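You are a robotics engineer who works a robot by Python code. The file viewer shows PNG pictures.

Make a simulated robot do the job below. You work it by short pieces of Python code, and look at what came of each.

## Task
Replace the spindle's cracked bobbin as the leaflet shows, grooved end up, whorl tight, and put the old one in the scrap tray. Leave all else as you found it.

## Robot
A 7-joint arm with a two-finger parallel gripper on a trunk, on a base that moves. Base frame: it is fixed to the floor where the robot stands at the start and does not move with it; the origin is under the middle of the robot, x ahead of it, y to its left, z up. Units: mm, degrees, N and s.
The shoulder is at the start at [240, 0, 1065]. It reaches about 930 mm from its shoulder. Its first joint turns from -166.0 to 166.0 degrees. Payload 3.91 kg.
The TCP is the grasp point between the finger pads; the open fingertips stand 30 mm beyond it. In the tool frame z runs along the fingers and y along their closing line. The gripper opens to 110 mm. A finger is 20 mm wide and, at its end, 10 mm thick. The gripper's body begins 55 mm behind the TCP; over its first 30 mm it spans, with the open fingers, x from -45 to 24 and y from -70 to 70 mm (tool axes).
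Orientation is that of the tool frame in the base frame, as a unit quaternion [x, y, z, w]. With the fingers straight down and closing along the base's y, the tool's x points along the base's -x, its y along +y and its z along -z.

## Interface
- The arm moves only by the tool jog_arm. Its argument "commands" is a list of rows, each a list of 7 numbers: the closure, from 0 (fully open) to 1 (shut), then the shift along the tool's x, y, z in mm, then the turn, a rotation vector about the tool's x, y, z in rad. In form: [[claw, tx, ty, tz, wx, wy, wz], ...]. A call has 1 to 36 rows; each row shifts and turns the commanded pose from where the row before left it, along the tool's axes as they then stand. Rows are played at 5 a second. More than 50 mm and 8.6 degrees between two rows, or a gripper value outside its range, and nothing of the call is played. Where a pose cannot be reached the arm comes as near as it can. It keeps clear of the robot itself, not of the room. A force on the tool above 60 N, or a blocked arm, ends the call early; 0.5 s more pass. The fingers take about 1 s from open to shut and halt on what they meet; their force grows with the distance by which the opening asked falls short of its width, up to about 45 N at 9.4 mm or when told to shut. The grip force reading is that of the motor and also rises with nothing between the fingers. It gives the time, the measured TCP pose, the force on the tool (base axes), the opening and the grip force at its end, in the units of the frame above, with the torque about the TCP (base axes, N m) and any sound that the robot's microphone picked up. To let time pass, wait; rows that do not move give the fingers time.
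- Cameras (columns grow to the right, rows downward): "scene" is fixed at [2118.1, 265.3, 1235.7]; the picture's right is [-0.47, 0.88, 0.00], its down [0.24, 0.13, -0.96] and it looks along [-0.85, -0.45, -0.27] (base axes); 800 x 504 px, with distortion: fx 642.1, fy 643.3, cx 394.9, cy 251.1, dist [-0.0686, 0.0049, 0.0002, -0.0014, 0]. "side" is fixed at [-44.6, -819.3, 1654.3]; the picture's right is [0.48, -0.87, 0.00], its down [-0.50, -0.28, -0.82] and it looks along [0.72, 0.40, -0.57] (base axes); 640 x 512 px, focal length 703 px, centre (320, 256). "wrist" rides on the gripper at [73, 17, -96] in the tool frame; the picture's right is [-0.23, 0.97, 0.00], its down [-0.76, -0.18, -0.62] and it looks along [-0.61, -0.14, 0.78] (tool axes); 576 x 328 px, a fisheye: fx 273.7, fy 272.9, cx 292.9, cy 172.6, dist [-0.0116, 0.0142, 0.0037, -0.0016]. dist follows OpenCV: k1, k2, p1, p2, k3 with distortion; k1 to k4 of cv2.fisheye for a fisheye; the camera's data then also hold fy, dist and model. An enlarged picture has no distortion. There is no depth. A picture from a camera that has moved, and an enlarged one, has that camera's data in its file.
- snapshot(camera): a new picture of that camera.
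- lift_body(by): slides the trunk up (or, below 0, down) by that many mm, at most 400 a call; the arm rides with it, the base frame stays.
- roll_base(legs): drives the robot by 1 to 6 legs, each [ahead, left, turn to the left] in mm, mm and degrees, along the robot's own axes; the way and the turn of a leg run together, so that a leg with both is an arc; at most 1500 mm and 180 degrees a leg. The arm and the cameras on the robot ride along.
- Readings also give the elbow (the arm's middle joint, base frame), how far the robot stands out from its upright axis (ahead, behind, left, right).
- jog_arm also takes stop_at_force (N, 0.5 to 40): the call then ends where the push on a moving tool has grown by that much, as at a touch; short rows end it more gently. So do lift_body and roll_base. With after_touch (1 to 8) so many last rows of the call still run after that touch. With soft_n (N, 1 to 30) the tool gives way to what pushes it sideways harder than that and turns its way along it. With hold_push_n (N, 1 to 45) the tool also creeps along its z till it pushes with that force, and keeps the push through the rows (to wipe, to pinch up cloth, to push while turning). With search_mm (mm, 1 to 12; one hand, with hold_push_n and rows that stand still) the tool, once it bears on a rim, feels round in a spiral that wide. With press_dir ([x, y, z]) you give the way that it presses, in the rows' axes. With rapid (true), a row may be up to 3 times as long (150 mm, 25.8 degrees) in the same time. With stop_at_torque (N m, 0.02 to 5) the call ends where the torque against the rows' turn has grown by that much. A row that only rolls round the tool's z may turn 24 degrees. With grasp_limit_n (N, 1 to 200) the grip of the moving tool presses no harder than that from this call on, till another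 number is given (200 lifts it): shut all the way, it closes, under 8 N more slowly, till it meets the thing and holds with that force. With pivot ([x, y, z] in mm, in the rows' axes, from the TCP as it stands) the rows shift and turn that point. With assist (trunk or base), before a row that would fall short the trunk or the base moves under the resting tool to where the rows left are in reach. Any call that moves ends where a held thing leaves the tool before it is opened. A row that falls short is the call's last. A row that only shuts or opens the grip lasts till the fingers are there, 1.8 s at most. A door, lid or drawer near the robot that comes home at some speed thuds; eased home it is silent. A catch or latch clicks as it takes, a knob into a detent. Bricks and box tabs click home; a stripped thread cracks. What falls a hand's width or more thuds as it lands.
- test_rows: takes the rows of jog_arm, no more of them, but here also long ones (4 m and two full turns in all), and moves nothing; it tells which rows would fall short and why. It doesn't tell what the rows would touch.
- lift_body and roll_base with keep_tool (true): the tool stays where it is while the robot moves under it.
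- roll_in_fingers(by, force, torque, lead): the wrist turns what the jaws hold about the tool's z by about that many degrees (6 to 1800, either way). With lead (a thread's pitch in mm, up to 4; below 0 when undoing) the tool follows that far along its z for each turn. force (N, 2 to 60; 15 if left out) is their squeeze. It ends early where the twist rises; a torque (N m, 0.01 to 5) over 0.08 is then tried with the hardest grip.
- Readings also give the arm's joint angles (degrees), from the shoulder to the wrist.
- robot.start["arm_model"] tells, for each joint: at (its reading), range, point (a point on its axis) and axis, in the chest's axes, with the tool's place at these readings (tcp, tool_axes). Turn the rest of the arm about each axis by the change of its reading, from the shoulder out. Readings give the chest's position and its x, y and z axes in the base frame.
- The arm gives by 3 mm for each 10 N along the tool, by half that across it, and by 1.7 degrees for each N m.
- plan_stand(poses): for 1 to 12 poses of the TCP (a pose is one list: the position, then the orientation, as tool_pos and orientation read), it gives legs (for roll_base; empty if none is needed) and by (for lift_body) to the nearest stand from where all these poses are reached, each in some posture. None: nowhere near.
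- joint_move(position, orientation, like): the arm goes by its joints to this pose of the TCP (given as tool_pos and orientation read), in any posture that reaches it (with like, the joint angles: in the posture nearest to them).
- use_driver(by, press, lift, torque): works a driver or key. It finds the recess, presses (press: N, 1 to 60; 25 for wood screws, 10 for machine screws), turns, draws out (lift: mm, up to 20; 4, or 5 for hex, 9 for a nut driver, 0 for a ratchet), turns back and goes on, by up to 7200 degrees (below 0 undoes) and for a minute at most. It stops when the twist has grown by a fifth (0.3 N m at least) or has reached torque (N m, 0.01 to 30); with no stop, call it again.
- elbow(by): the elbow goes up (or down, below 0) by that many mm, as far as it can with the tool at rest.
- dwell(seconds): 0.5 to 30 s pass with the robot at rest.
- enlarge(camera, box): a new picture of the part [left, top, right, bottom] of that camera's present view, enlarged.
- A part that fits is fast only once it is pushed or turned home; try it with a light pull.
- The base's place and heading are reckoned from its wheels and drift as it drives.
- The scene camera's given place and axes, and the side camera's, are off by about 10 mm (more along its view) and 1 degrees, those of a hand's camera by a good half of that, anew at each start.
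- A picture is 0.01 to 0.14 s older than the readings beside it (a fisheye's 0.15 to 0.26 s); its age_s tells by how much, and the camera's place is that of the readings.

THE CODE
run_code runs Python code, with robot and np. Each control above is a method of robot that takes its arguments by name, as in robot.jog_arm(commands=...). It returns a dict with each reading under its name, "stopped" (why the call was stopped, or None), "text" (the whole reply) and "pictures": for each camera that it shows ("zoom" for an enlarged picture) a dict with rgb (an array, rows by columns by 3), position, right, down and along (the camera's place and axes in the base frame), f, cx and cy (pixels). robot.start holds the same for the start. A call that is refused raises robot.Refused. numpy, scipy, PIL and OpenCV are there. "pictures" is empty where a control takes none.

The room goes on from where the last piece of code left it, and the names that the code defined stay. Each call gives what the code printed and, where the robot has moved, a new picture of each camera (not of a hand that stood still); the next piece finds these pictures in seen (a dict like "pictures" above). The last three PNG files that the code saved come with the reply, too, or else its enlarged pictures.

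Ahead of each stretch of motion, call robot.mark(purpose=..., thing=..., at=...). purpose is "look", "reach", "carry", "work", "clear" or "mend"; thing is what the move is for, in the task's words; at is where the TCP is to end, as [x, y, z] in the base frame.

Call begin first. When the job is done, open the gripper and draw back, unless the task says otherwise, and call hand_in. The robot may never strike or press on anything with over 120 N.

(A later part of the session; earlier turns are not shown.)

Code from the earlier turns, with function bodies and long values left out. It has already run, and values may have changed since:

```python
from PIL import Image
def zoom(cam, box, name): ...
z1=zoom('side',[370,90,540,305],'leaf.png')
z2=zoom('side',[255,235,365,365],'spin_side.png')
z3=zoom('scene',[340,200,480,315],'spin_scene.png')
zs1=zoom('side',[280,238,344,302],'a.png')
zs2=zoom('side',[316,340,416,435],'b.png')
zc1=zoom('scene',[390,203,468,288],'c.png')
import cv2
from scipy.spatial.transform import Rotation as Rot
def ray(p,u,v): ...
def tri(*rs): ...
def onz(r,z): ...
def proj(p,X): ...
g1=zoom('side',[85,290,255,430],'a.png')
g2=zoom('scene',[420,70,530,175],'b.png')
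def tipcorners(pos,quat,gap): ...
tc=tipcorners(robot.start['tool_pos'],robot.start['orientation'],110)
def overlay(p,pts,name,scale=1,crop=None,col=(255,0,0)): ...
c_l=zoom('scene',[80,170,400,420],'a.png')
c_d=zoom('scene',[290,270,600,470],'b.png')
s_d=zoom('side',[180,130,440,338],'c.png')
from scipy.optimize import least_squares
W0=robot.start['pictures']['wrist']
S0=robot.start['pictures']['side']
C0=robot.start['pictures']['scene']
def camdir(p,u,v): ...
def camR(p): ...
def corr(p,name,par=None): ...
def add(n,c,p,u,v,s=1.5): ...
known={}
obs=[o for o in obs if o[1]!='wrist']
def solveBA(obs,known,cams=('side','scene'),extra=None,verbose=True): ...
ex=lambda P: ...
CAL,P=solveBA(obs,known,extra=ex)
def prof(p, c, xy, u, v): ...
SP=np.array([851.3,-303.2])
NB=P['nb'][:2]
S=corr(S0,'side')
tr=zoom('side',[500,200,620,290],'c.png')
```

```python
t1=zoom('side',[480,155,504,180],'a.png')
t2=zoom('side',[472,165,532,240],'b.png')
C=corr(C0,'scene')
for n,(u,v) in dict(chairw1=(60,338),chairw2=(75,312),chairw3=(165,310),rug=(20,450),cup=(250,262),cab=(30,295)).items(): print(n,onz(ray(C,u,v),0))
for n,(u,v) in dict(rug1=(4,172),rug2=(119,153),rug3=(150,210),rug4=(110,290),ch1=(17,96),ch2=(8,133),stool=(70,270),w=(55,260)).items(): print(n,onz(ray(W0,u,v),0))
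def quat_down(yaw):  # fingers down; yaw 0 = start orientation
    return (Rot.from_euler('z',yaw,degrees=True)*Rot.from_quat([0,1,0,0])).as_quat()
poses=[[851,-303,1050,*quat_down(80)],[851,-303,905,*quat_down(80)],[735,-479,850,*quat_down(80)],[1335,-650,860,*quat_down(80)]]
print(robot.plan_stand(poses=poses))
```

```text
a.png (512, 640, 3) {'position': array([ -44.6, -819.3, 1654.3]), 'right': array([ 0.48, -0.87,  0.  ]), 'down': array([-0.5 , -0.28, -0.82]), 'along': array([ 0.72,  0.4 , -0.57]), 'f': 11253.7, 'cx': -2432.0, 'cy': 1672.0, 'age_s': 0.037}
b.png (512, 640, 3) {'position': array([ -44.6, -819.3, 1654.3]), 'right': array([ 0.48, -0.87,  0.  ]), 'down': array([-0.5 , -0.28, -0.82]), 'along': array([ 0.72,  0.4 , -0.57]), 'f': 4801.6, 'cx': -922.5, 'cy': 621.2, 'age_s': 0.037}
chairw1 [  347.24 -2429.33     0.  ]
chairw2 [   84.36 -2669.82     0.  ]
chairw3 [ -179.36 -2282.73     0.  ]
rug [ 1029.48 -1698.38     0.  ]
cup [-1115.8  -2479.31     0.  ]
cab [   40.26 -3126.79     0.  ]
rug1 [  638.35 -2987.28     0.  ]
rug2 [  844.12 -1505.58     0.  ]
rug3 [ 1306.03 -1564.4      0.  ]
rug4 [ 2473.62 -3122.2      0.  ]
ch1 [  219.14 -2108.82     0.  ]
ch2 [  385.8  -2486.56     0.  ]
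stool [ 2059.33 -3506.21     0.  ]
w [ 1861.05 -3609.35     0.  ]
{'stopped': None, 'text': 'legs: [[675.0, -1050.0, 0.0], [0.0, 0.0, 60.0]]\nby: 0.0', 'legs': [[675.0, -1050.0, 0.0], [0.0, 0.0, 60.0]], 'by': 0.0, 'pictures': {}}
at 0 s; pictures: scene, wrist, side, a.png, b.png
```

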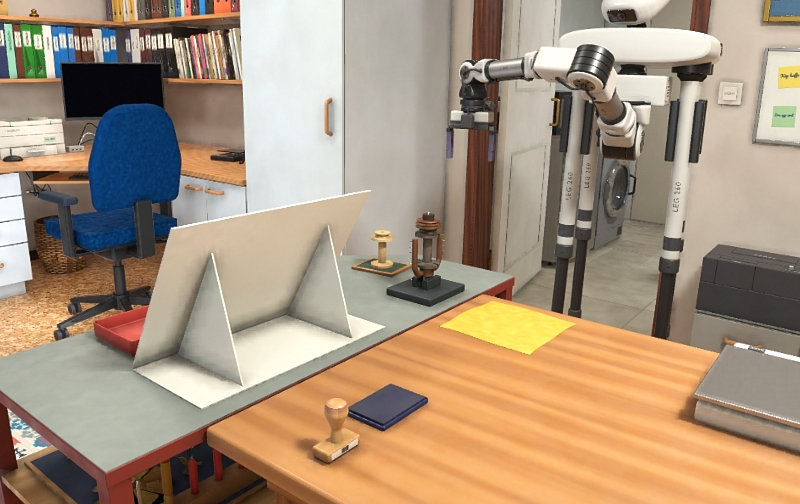

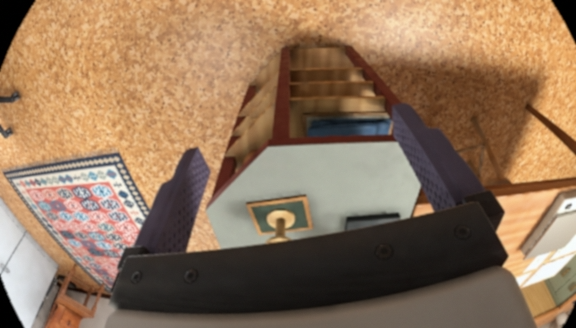

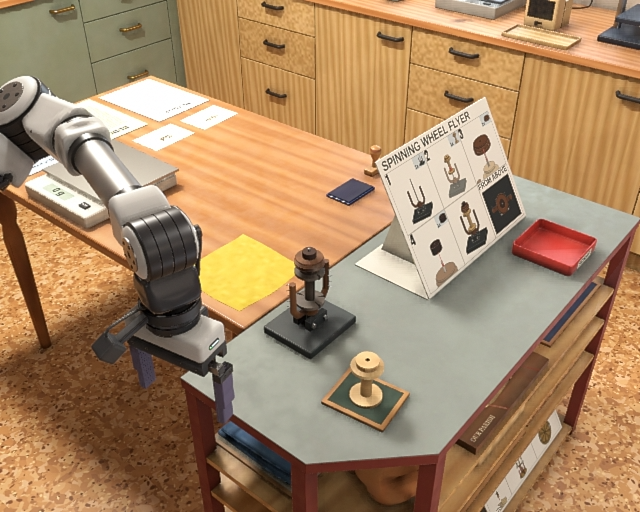

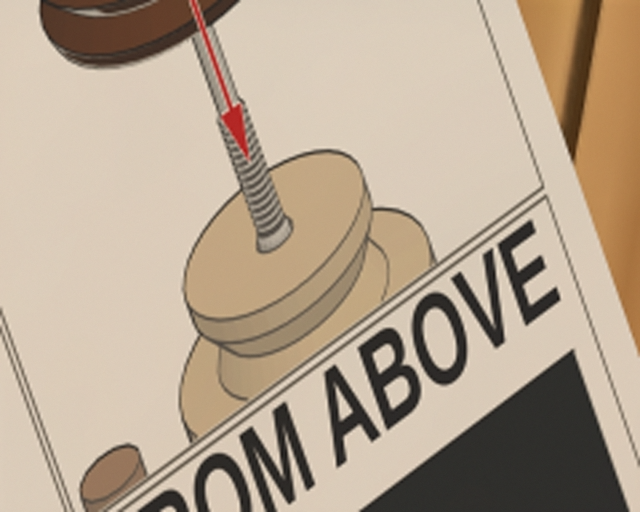

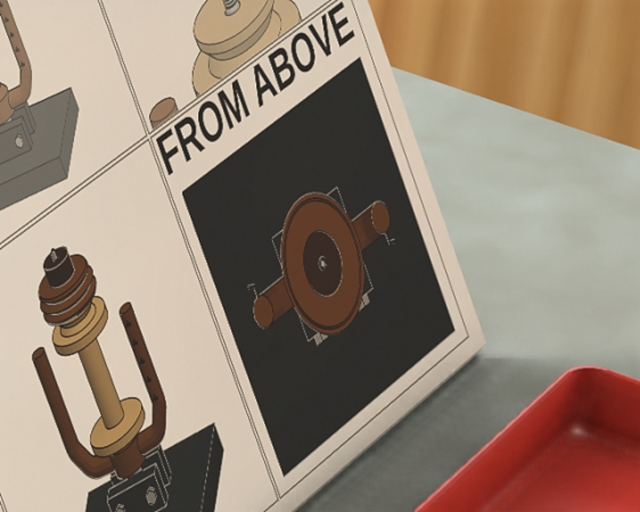

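```python
t3=zoom('side',[455,125,540,210],'c.png')
# leaflet corners in z1
src=np.float32([[131,172],[391,17],[489,299],[258,499]])
def toside(p,uv): return np.array([[(u-p['cx'])/p['f'],(v-p['cy'])/p['f']] for u,v in uv],np.float32)
Wd,Hd=419,300
H=cv2.getPerspectiveTransform(np.float32([[0,0],[Wd,0],[Wd,Hd],[0,Hd]]),toside(z1,src))
def rect(p,x0,y0,x1,y1,s,name):
    K=np.array([[p['f'],0,p['cx']],[0,p['f'],p['cy']],[0,0,1]])
    A=np.array([[1/s,0,x0],[0,1/s,y0],[0,0,1]])
    im=cv2.warpPerspective(p['rgb'],K@H@A,(int((x1-x0)*s),int((y1-y0)*s)),flags=cv2.INTER_CUBIC|cv2.WARP_INVERSE_MAP)
    Image.fromarray(im).save(name)
rect(z1,0,0,Wd,Hd,2.5,'a.png')
rect(t1,310,100,375,165,14,'b.png')
rect(t3,275,30,415,170,6,'c.png')
```

```text
c.png (512, 640, 3) {'position': array([ -44.6, -819.3, 1654.3]), 'right': array([ 0.48, -0.87,  0.  ]), 'down': array([-0.5 , -0.28, -0.82]), 'along': array([ 0.72,  0.4 , -0.57]), 'f': 4236.7, 'cx': -749.2, 'cy': 789.1, 'age_s': 0.037}
at 0 s; pictures: a.png, b.png, c.png
```

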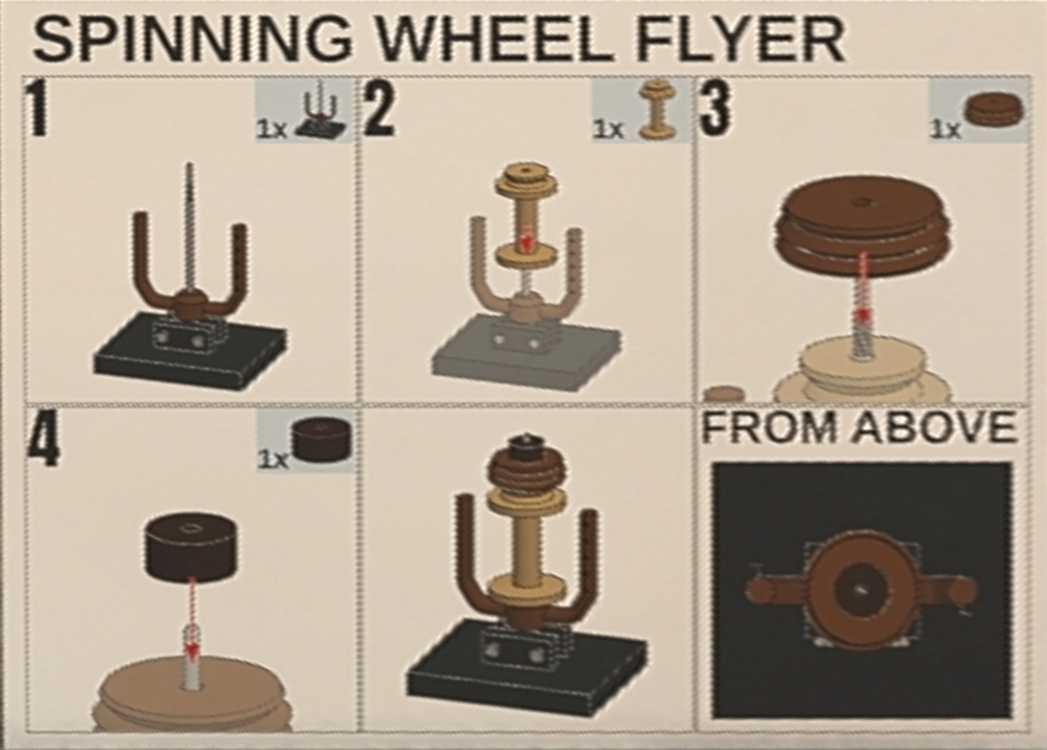

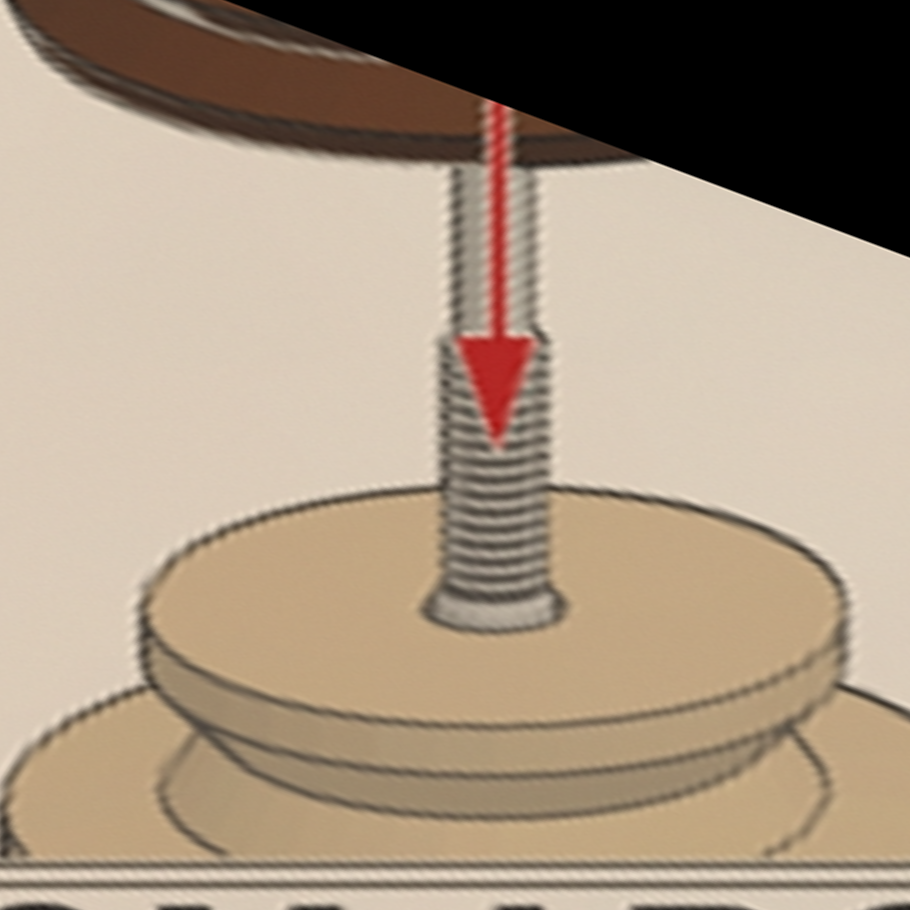

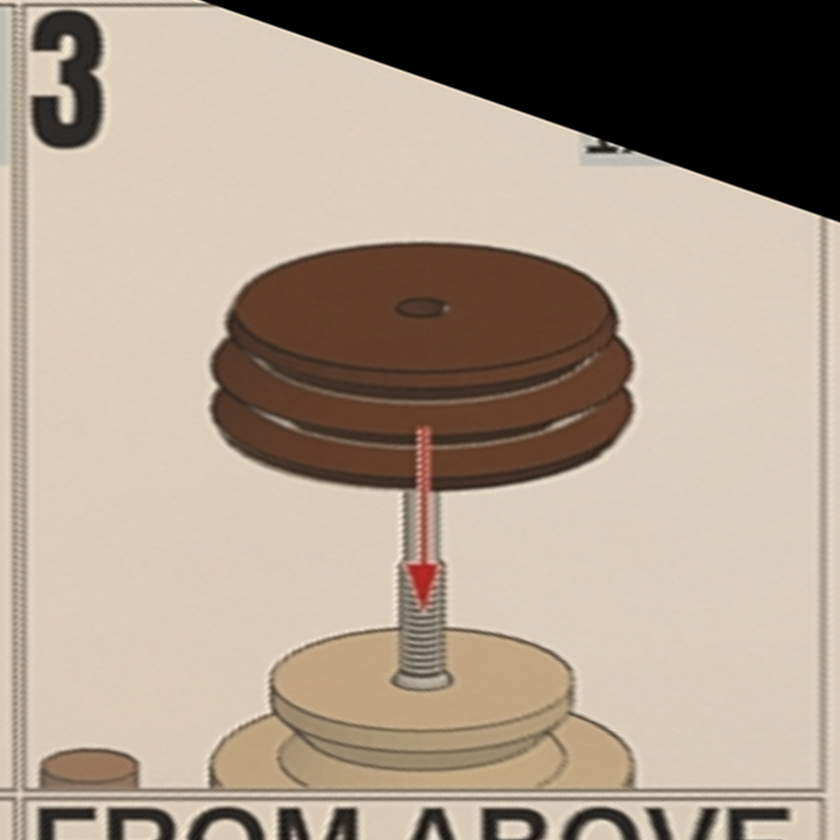

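```python
rect(t1,337.5,126,353.5,148,40,'b.png')
im=np.array(Image.open('b.png').convert('L')).astype(float)
# phase of stripes along x
y0,y1=270,650
seg=im[y0:y1]; seg=seg-seg.mean(0)
ys=np.arange(y0,y1); win=np.hanning(len(ys))
best=max(np.arange(30,70,0.25),key=lambda T:abs((seg[:,300:340].mean(1)*win*np.exp(-2j*np.pi*ys/T)).sum()))
print(best)
xs=np.arange(170,480,15)
z=np.array([(seg[:,x-7:x+8].mean(1)*win*np.exp(-2j*np.pi*ys/best)).sum() for x in xs])
print(np.c_[xs,-np.unwrap(np.angle(z))/2/np.pi*best,abs(z)])
```

```text
47.25
[[ 170.    -19.93  989.75]
 [ 185.    -41.78 1035.06]
 [ 200.    -39.5  2391.69]
 [ 215.    -36.4  2749.06]
 [ 230.    -32.73 3275.  ]
 [ 245.    -29.29 3767.58]
 [ 260.    -26.54 3789.5 ]
 [ 275.    -25.21 3777.91]
 [ 290.    -24.68 4007.18]
 [ 305.    -23.75 4150.08]
 [ 320.    -23.68 3961.58]
 [ 335.    -24.38 4165.76]
 [ 350.    -25.34 3999.79]
 [ 365.    -27.41 4022.17]
 [ 380.    -29.58 3826.61]
 [ 395.    -32.98 3450.62]
 [ 410.    -36.31 3020.42]
 [ 425.    -40.61 2530.64]
 [ 440.    -44.31 2771.67]
 [ 455.    -45.84 2414.97]
 [ 470.    -48.38 1371.11]]
at 0 s; pictures: b.png
```

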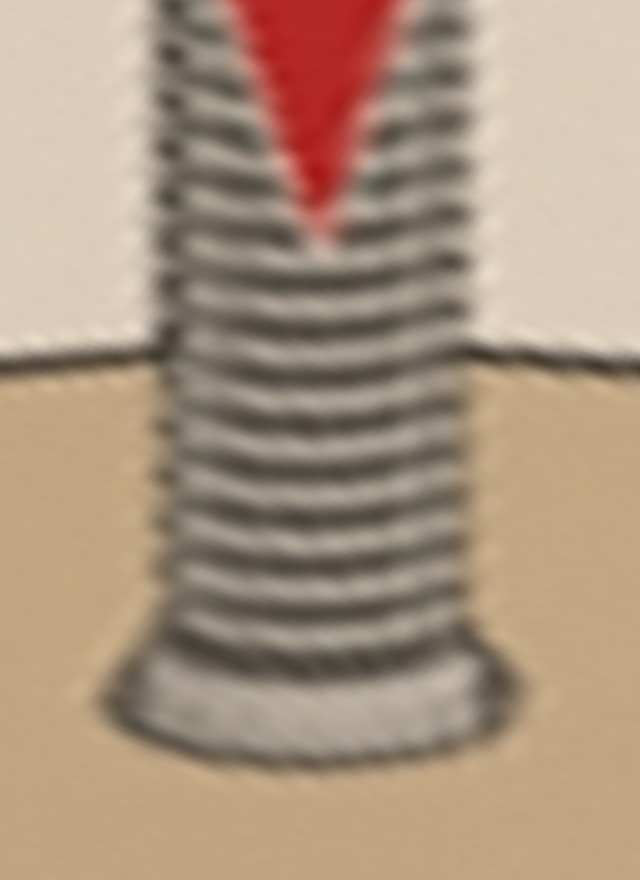

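```python
robot.mark(purpose='reach',thing='bearing on top of the spindle',at=[851,-303,951])
r=robot.roll_base(legs=[[-165,-1479,85]])
print(r['text'])
```

```text
clock: 11.4
tool_pos: [1238.1, -685.7, 1028.3]
orientation: [-0.694, 0.72, 0.0, 0.001]
contact_force: [-0.6, 0.7, -0.4]
torque: [0.01, 0.0, -0.04]
finger_gap: 110.0
finger_force: 0.1
joint angles: [1.6, 120.2, 81.9, 114.4, 59.3, 84.4, 63.3]
elbow: [906.1, -535.4, 1251.1]
trunk travel left (down, up): [-580.0, 103.0]
robot x, y, heading: [844.4, -1084.1, 87.9]
stands out: [626.0, 340.0, 340.0, 449.0]
chest position: [849.6, -942.8, 1065.9]
chest axes: [[0.0359, 0.9994, -0.0003], [-0.9994, 0.0359, 0.0002], [0.0002, 0.0003, 1.0]]
cut short: leg 1
at 11 s; pictures: scene, wrist, side
```

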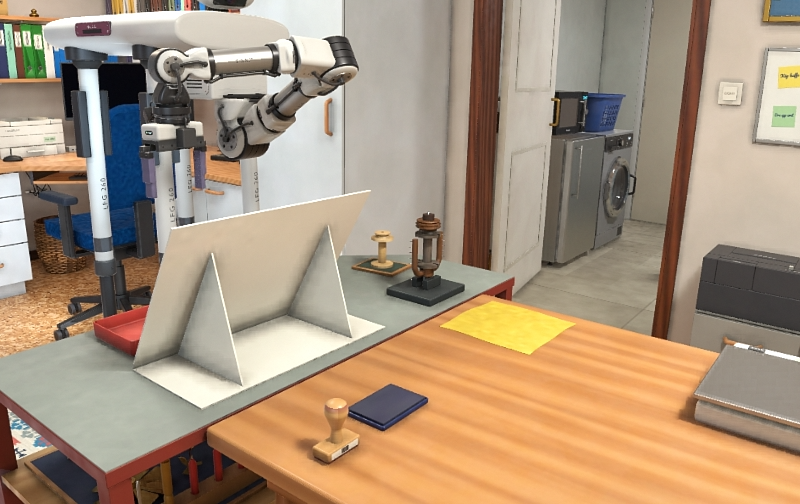

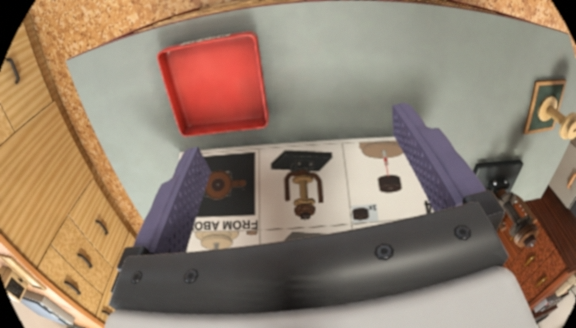

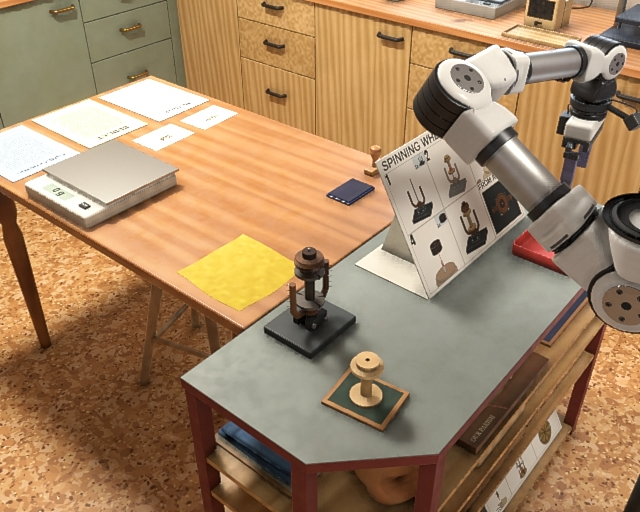

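```python
print(r['stopped'], r.keys())
r1=r; W1=seen['wrist']
tc1=tipcorners(r['tool_pos'],r['orientation'],110)
g3=zoom('side',[530,110,630,200],'a.png')
g4=zoom('scene',[115,130,235,210],'b.png')
overlay(corr(g3,'side'),list(tc1.values()),'a.png',2)
overlay(corr(g4,'scene'),list(tc1.values()),'b.png',2)
overlay(W1,list(tc1.values())+list(P.values()),'c.png',2)
```

```text
None dict_keys(['stopped', 'text', 'clock', 'tool_pos', 'orientation', 'contact_force', 'torque', 'finger_gap', 'finger_force', 'joint angles', 'elbow', 'trunk travel left (down, up)', 'robot x, y, heading', 'stands out', 'chest position', 'chest axes', 'cut short', 'pictures'])
a.png (512, 640, 3) {'position': array([ -44.6, -819.3, 1654.3]), 'right': array([ 0.48, -0.87,  0.  ]), 'down': array([-0.5 , -0.28, -0.82]), 'along': array([ 0.72,  0.4 , -0.57]), 'f': 4001.3, 'cx': -1159.1, 'cy': 830.6, 'age_s': 0.048}
b.png (506, 800, 3) {'position': array([2118.1,  265.3, 1235.7]), 'right': array([-0.47,  0.88,  0.  ]), 'down': array([ 0.24,  0.13, -0.96]), 'along': array([-0.85, -0.45, -0.27]), 'f': 3980.2, 'cx': 1777.0, 'cy': 760.7, 'age_s': 0.051}
at 11 s; pictures: a.png, b.png, c.png
```

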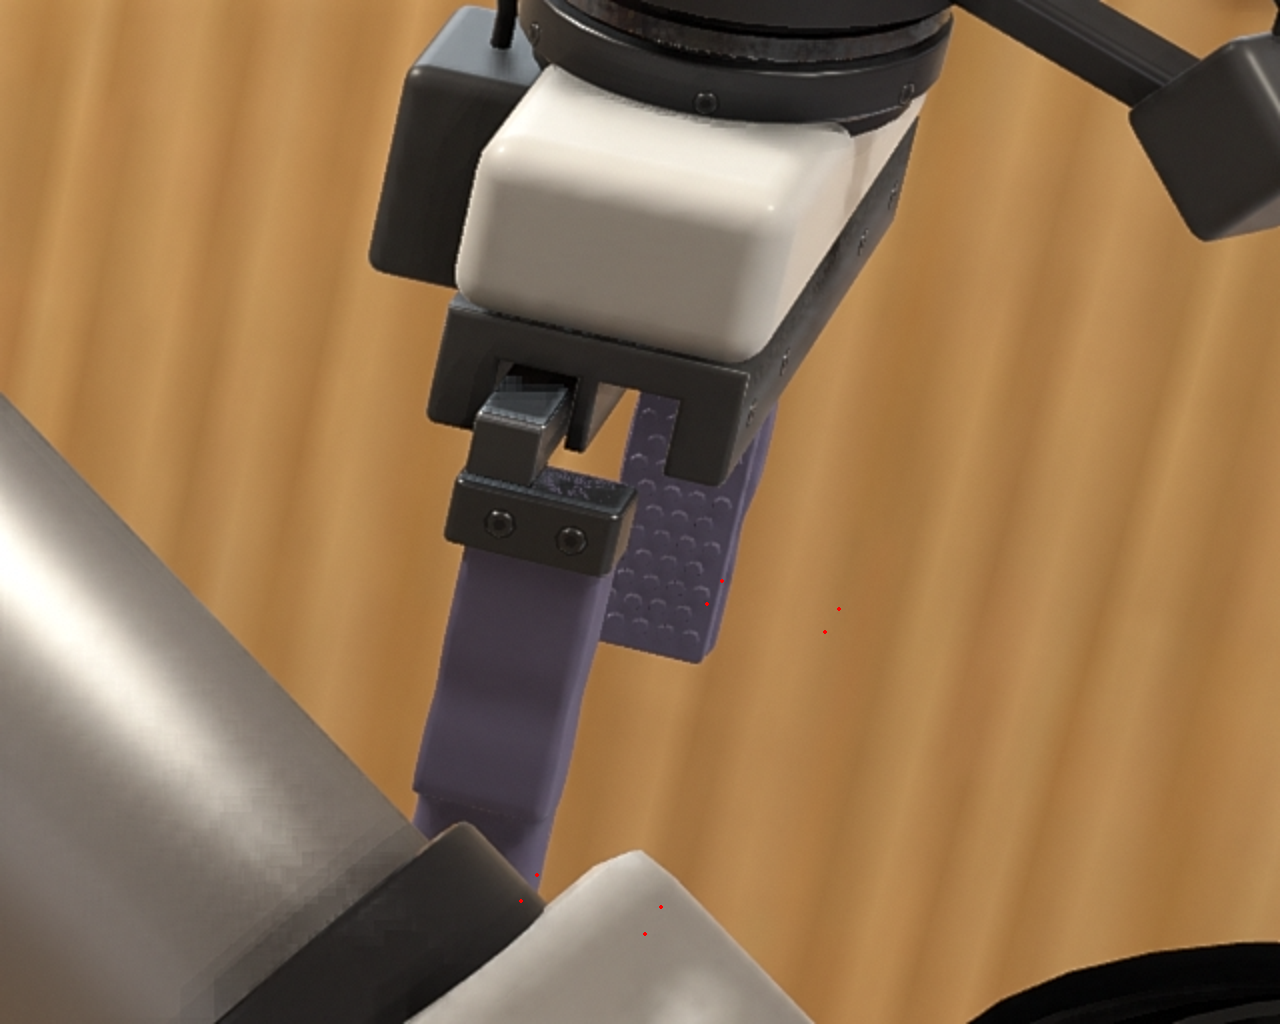

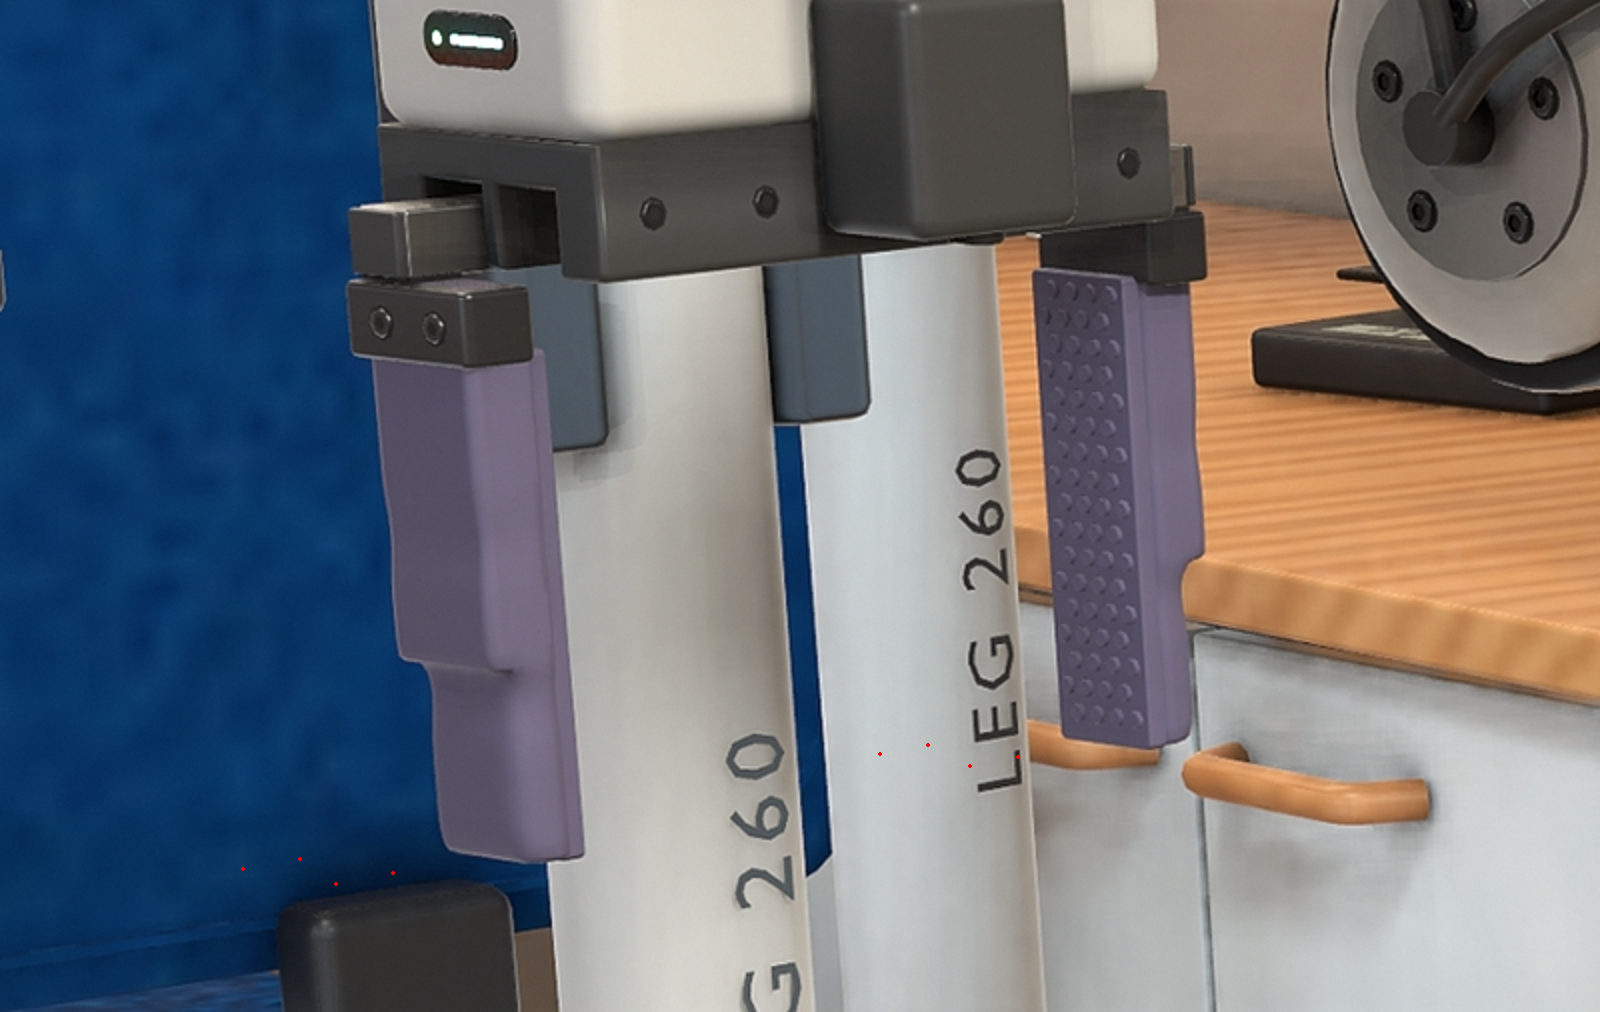

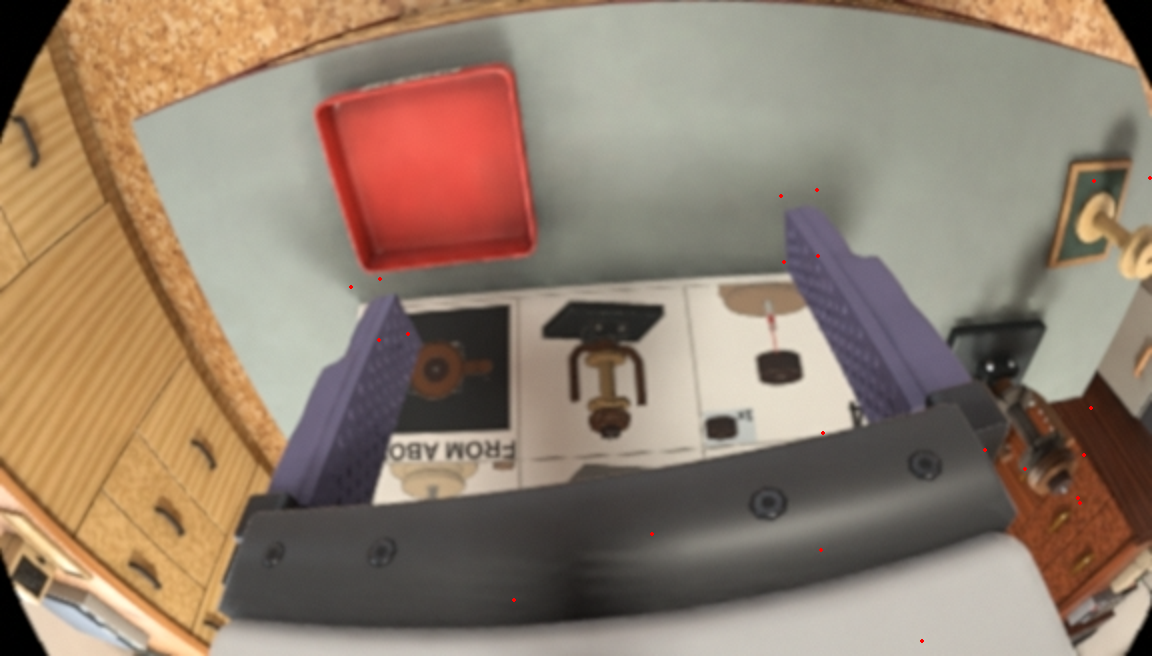

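```python
def T_od(par,X):  # true -> odometry frame, about robot centre
    c=np.array([844.4,-1084.1,0]); R=Rot.from_euler('z',par[2],degrees=True)
    return R.apply(np.array(X)-c)+c+np.array([par[0],par[1],0])
def T_true(par,X):
    c=np.array([844.4,-1084.1,0]); R=Rot.from_euler('z',-par[2],degrees=True)
    return R.apply(np.array(X)-c-np.array([par[0],par[1],0]))+c
fo=[('side',g3,(-1,1,'i'),350.3,331.3),('scene',g4,(-1,-1,'i'),291.8,427.3),('scene',g4,(1,1,'i'),530.8,368.8),('scene',g4,(1,-1,'i'),575.8,373.8)]
wo=[(P['btop'],530,241.5),(P['nb'],570.5,128),(P['mat1'],535.5,81),(P['mat2'],565.5,80)]
def f(x):
    r=[]
    for c,p,k,u,v in fo: r+=list((proj(corr(p,c),T_true(x,tc1[k]))[0]-[u,v])/5)
    for X,u,v in wo: r+=list((proj(corr(W1,'wrist',x[3:]),T_od(x,X))[0]-[u,v])/1.5)
    for k,u,v in [((-1,1,'i'),197,147.5),((-1,-1,'i'),210.5,171),((1,1,'i'),392.5,106)]: r+=list((proj(corr(W1,'wrist',x[3:]),tc1[k])[0]-[u,v])/2)
    r+=list(x[3:]/[4,4,8,.4,.4,.4])
    return r
s=least_squares(f,np.zeros(9)); print(s.x,np.round(s.fun,1)); DR=s.x[:3]; CAL['wrist']=s.x[3:]
print('spindle',T_od(DR,P['btop']),'nb',T_od(DR,P['nb']),'tray',T_od(DR,[1335,-650,750]),'lf1',T_od(DR,P['lf1']))

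state={'r':r1}
def cur():
    r=state['r']; return np.array(r['tool_pos'],float), Rot.from_quat(r['orientation'])
def Rdown(yaw): return Rot.from_quat(quat_down(yaw))
def yaw_of(R):
    y=R.as_matrix()[:,1]; return np.degrees(np.arctan2(y[1],y[0]))-90
def claw(gap): return float(np.clip(1-gap/110,0,1))
def rows_from(poses,p0=None,R0=None):
    if p0 is None: p0,R0=cur()
    rows=[]
    for p,R,c in poses:
        t=R0.inv().apply(np.array(p)-p0); w=(R0.inv()*R).as_rotvec()
        rows.append([float(c),*map(float,t),*map(float,w)]); p0,R0=np.array(p,float),R
    return rows
def path(wps,yaw1,gap0,gap1,step=40,blend=40,nmin=2,yspan=(0,1),gspan=(0,1),p0=None,yaw0=None):
    # smooth polyline through waypoints, corners rounded, eased ends
    if p0 is None:
        p0,R0=cur(); yaw0=yaw_of(R0)
    pts=[np.array(p0,float)]+[np.array(w,float) for w in wps]
    d=[pts[0]]
    for i in range(1,len(pts)-1):
        a,b,c=pts[i-1],pts[i],pts[i+1]
        bl=blend[i-1] if isinstance(blend,(list,tuple)) else blend
        la=min(bl,np.linalg.norm(b-a)*(0.5 if i>1 else 1)); lc=min(bl,np.linalg.norm(c-b)*(0.5 if i<len(pts)-2 else 1))
        A=b+(a-b)/np.linalg.norm(a-b)*la; Cc=b+(c-b)/np.linalg.norm(c-b)*lc
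        for t in np.linspace(0,1,20): d.append((1-t)**2*A+2*t*(1-t)*b+t*t*Cc)
    d.append(pts[-1]); d=np.array(d)
    sl=np.r_[0,np.cumsum(np.linalg.norm(np.diff(d,axis=0),axis=1))]
    dy=yaw1-yaw0
    while dy>180: dy-=360
    while dy<-180: dy+=360
    n=int(max(nmin,np.ceil(sl[-1]/step+1),np.ceil(abs(dy)/8/(yspan[1]-yspan[0])+1)))
    v=np.minimum(1,np.minimum(np.arange(n)+1,n-np.arange(n))/2.0); u=np.cumsum(v)/v.sum()
    out=[]
    for t in u:
        p=np.array([np.interp(t*sl[-1],sl,d[:,k]) for k in range(3)])
        ty=np.clip((t-yspan[0])/(yspan[1]-yspan[0]),0,1); tg=np.clip((t-gspan[0])/(gspan[1]-gspan[0]),0,1)
        out.append((p,Rdown(yaw0+dy*ty),claw(gap0+(gap1-gap0)*tg)))
    return out
def jog(rows,**k):
    r=robot.jog_arm(commands=rows,**k); state['r']=r; print(r['text']); return r
sp=T_od(DR,P['btop'])
for yw in (30,80,-11):
    ps=path([[930,-560,1030],[sp[0],sp[1],1010]],yw,110,50,blend=150)
    print(yw,len(ps),robot.test_rows(commands=rows_from(ps))['text'])
```

```text
[ 26.88 -19.44   0.55  -4.88  -3.21  -7.58  -0.28   0.81   0.64] [ 0.4  0.4  0.7  0.4  0.   0.4  0.   0.6  0.6  0.6  1.8  0.9  0.1  0.2
 -0.5 -0.1  0.4 -0.8  0.2  0.5 -1.3 -0.4 -1.2 -0.8 -0.9 -0.7  2.   1.6]
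spindle [ 870.36 -322.82  931.1 ] nb [ 755.9  -499.55  843.99] tray [1357.69 -664.75  750.  ] lf1 [1088.65 -343.79 1013.98]
30 15 would fall short: row 14, 15 (row 14: joint 6, 7 at its end (1 is at the shoulder); short by 41.0 mm and 4.0 degrees; another posture of the arm reaches the last pose; with assist the robot looks for a place from which the rows are in reach)
80 15 every row is in reach
-11 15 would fall short: row 11, 12, 13, 14, 15 (row 11: joint 6, 7 at its end (1 is at the shoulder); short by 28.0 mm and 5.0 degrees; another posture of the arm reaches the last pose; with assist the robot looks for a place from which the rows are in reach)
at 11 s; pictures: scene, wrist, side
```

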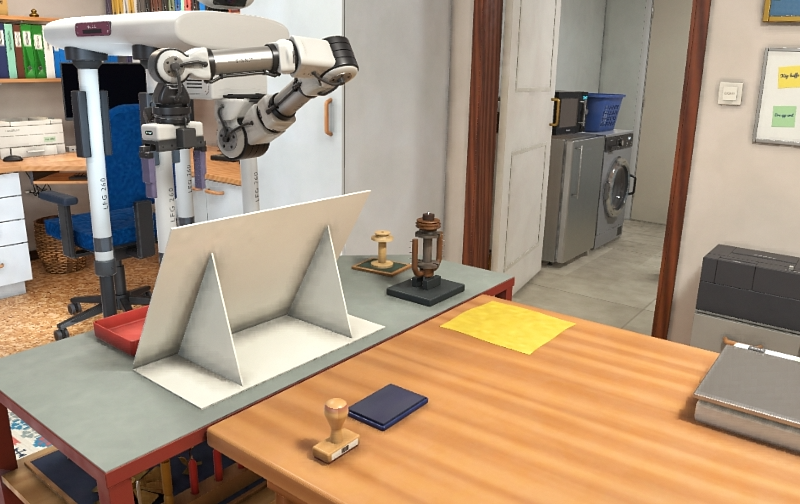

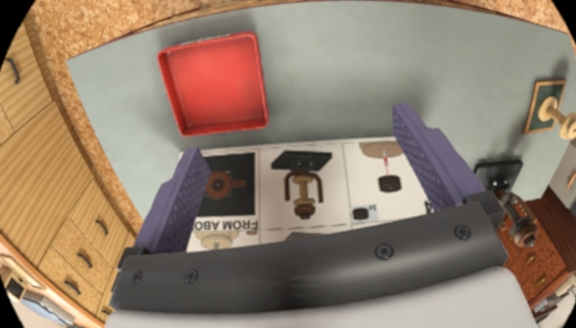

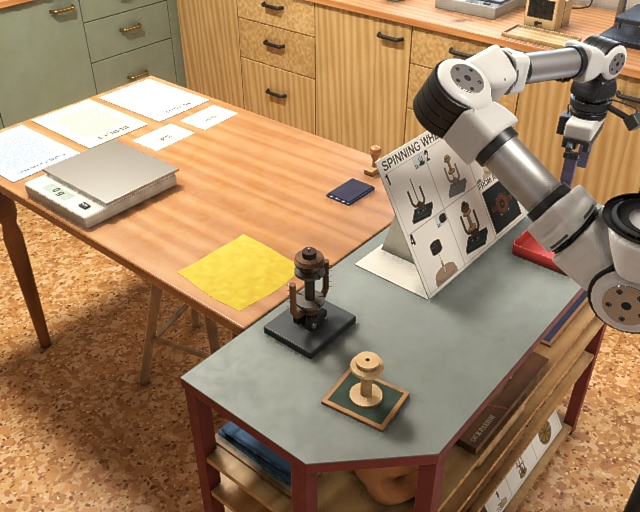

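```python
sx,sy=sp[:2]
for yw in (125,169.5):
    ps=path([[960,-520,1030],[sx,sy,1010]],yw,110,50,blend=150)
    print(yw,len(ps),robot.test_rows(commands=rows_from(ps))['text'])
    R=Rdown(yw); R2=Rdown(169.5)
    more=[([sx,sy,950],R,0),([sx,sy,1000],R,0),([930,-500,950],R,0),([930,-500,782],R,0),([930,-500,950],R,0),([sx,sy,1000],R2,0),([sx,sy,905],R2,0),([sx,sy,1060],R2,0),([1000,-600,1000],R2,0),([1357,-665,950],R2,0),([1357,-665,850],R2,0),([1357,-665,950],R2,0),([756,-500,950],R2,0),([756,-500,850],R2,0),([sx,sy,1060],R2,0)]
    print(robot.test_rows(commands=rows_from(ps+more))['text'])
am=robot.start['arm_model']
def fk(q):
    T=np.eye(4); pts=[]
    for a,p,ax,q0 in zip(q,am['point'],am['axis'],am['at']):
        pts.append((T@np.r_[p,1])[:3])
        R=Rot.from_rotvec(np.array(ax)/np.linalg.norm(ax)*np.radians(a-q0)).as_matrix()
        M=np.eye(4); M[:3,:3]=R; M[:3,3]=np.array(p)-R@np.array(p); T=T@M
    return (T@np.r_[am['tcp'],1])[:3], T[:3,:3]@np.array(am['tool_axes']).T, pts
def ik(p,R,q0,dz=0):
    r=state['r']; A=np.array(r['chest axes']).T; c=np.array(r['chest position'])+[0,0,dz]
    lo,hi=np.array(am['range']).T
    def f(q):
        x,M,_=fk(q); return np.r_[(c+A@x-p),200*Rot.from_matrix((A@M)@R.as_matrix().T).as_rotvec(),0.02*(q-q0)]
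    s=least_squares(f,np.clip(q0,lo+.01,hi-.01),bounds=(lo,hi)); return s.x, np.abs(s.fun[:6]).max(), c+A@fk(s.x)[2][3]
q=np.array(r1['joint angles'])
for p,R,c in ps+more:
    q,e,el=ik(np.array(p),R,q); print(np.round(p),np.round(q),round(e,1),np.round(el))
```

```text
125 15 every row is in reach
every row is in reach
169.5 15 every row is in reach
every row is in reach
[1222. -676. 1028.] [ -2. 120.  81. 117.  59.  84.  61.] 0.0 [ 889. -535. 1253.]
[1189. -657. 1029.] [ -9. 121.  79. 120.  58.  84.  59.] 0.0 [ 849. -534. 1255.]
[1156. -637. 1029.] [-17. 120.  76. 123.  58.  84.  57.] 0.0 [ 809. -537. 1254.]
[1124. -618. 1029.] [-24. 120.  75. 126.  57.  84.  55.] 0.0 [ 770. -544. 1252.]
[1091. -598. 1029.] [-31. 119.  73. 128.  57.  85.  54.] 0.0 [ 732. -555. 1248.]
[1059. -578. 1029.] [-38. 118.  72. 129.  58.  86.  54.] 0.0 [ 698. -568. 1243.]
[1029. -555. 1029.] [-44. 117.  72. 128.  58.  86.  54.] 0.0 [ 668. -583. 1237.]
[1000. -530. 1028.] [-48. 116.  73. 127.  59.  87.  54.] 0.0 [ 645. -598. 1232.]
[ 974. -502. 1026.] [-52. 115.  74. 125.  61.  88.  55.] 0.0 [ 629. -610. 1227.]
[ 950. -473. 1024.] [-54. 115.  76. 121.  62.  88.  55.] 0.0 [ 619. -617. 1223.]
[ 929. -441. 1022.] [-55. 114.  79. 116.  64.  89.  55.] 0.0 [ 614. -619. 1220.]
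[ 910. -409. 1019.] [-55. 114.  82. 111.  65.  89.  55.] 0.0 [ 614. -616. 1216.]
[ 894. -374. 1015.] [-53. 113.  84. 105.  66.  89.  55.] 0.0 [ 619. -609. 1211.]
[ 878. -340. 1012.] [-51. 113.  87.  98.  67.  90.  54.] 0.0 [ 626. -599. 1206.]
[ 870. -323. 1010.] [-50. 112.  88.  94.  68.  90.  54.] 0.0 [ 630. -593. 1203.]
[ 870. -323.  950.] [-50. 108.  93.  97.  72.  85.  52.] 0.0 [ 623. -586. 1177.]
[ 870. -323. 1000.] [-50. 112.  89.  95.  68.  89.  53.] 0.0 [ 629. -592. 1198.]
[ 930 -500  950] [-59. 113.  84. 131.  69.  79.  27.] 0.0 [ 598. -632. 1211.]
[ 930 -500  782] [-52.  99. 109. 131.  95.  70.  19.] 0.0 [ 602. -587. 1114.]
[ 930 -500  950] [-58. 108.  82. 131.  71.  84.  25.] 0.0 [ 591. -623. 1184.]
[ 870. -323. 1000.] [-50. 108.  86.  95.  72.  93.  52.] 0.0 [ 624. -586. 1177.]
[ 870. -323.  905.] [-50. 101.  93.  99.  80.  85.  50.] 0.0 [ 615. -578. 1132.]
[ 870. -323. 1060.] [-49. 112.  81.  90.  68.  98.  54.] 0.0 [ 634. -590. 1203.]
[1000 -600 1000] [-51. 118.  70. 139.  57.  80.   8.] 0.0 [ 641. -613. 1248.]
[1357 -665  950] [ 21. 110.  96.  94.  70.  83. -14.] 0.0 [1018. -543. 1185.]
[1357 -665  850] [ 22. 103. 103.  96.  78.  76. -17.] 0.0 [1029. -535. 1137.]
[1357 -665  950] [ 21. 110.  95.  94.  71.  84. -15.] 0.0 [1018. -543. 1184.]
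[ 756 -500  950] [-83.  95.  77. 130.  77.  96.  50.] 0.0 [ 505. -756. 1107.]
[ 756 -500  850] [-84.  89.  91. 132.  92.  90.  50.] 0.0 [ 502. -757. 1057.]
[ 870. -323. 1060.] [-48. 106.  76.  90.  73. 103.  52.] 0.0 [ 631. -579. 1175.]
at 11 s; pictures: scene, wrist, side
```

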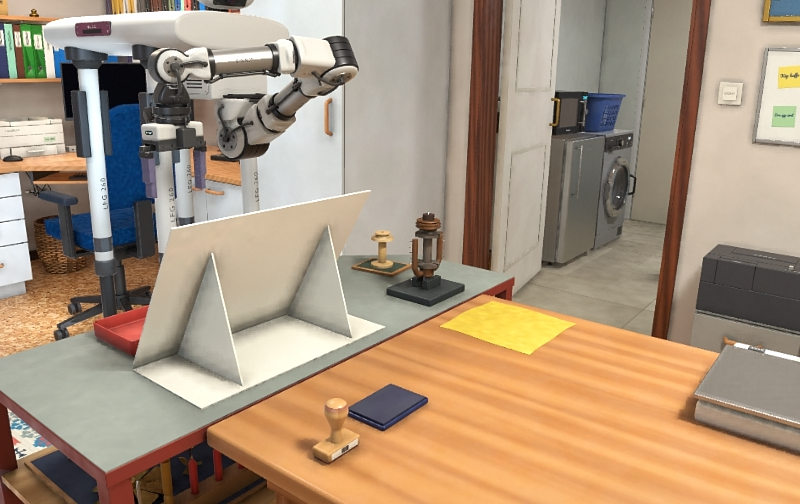

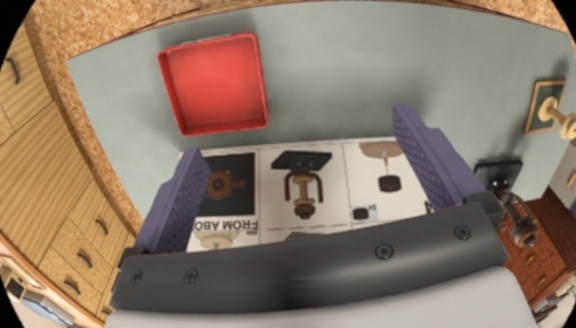

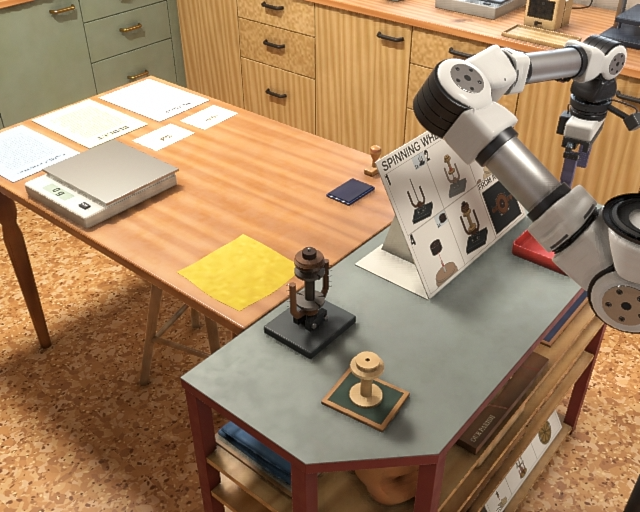

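```python
YW=169.5
robot.mark(purpose='reach',thing='bearing on top of the spindle',at=[sx,sy,951])
ps=path([[960,-520,1030],[sx,sy,1020],[sx,sy,985]],YW,110,50,blend=[150,35],yspan=(0,0.85))
r=jog(rows_from(ps)); r2=r
h1=zoom('side',[265,200,365,300],'a.png')
h2=zoom('scene',[375,170,485,255],'b.png')
h3=zoom('wrist',[190,70,420,240],'c.png')
```

```text
clock: 15.4
tool_pos: [868.3, -321.2, 987.2]
orientation: [0.996, -0.091, -0.004, 0.001]
contact_force: [-0.2, 0.2, -1.2]
torque: [0.01, -0.01, 0.01]
finger_gap: 49.8
finger_force: 0.1
joint angles: [-48.8, 101.7, 82.0, 95.0, 77.9, 97.0, 50.7]
elbow: [619.4, -575.1, 1141.7]
joints allow a turn about the tool's z of: [120.0, -230.0]
trunk travel left (down, up): [-580.0, 103.0]
robot x, y, heading: [844.1, -1084.1, 87.9]
stands out: [822.0, 340.0, 340.0, 340.0]
chest position: [849.3, -943.1, 1065.5]
chest axes: [[0.0362, 0.9993, 0.0001], [-0.9993, 0.0362, 0.0], [0.0, -0.0001, 1.0]]
a.png (512, 640, 3) {'position': array([ -44.6, -819.3, 1654.3]), 'right': array([ 0.48, -0.87,  0.  ]), 'down': array([-0.5 , -0.28, -0.82]), 'along': array([ 0.72,  0.4 , -0.57]), 'f': 3601.2, 'cx': 345.6, 'cy': 286.7, 'age_s': 0.044}
b.png (506, 800, 3) {'position': array([2118.1,  265.3, 1235.7]), 'right': array([-0.47,  0.88,  0.  ]), 'down': array([ 0.24,  0.13, -0.96]), 'along': array([-0.85, -0.45, -0.27]), 'f': 3813.3, 'cx': 190.5, 'cy': 482.3, 'age_s': 0.046}
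c.png (576, 576, 3) {'position': array([ 938.6, -350.2, 1081.8]), 'right': array([-0.4 , -0.92,  0.  ]), 'down': array([-0.71,  0.31,  0.63]), 'along': array([-0.58,  0.25, -0.78]), 'f': 608.1, 'cx': 253.2, 'cy': 335.3, 'age_s': 0.186}
at 15 s; pictures: scene, wrist, side, a.png, b.png, c.png
```

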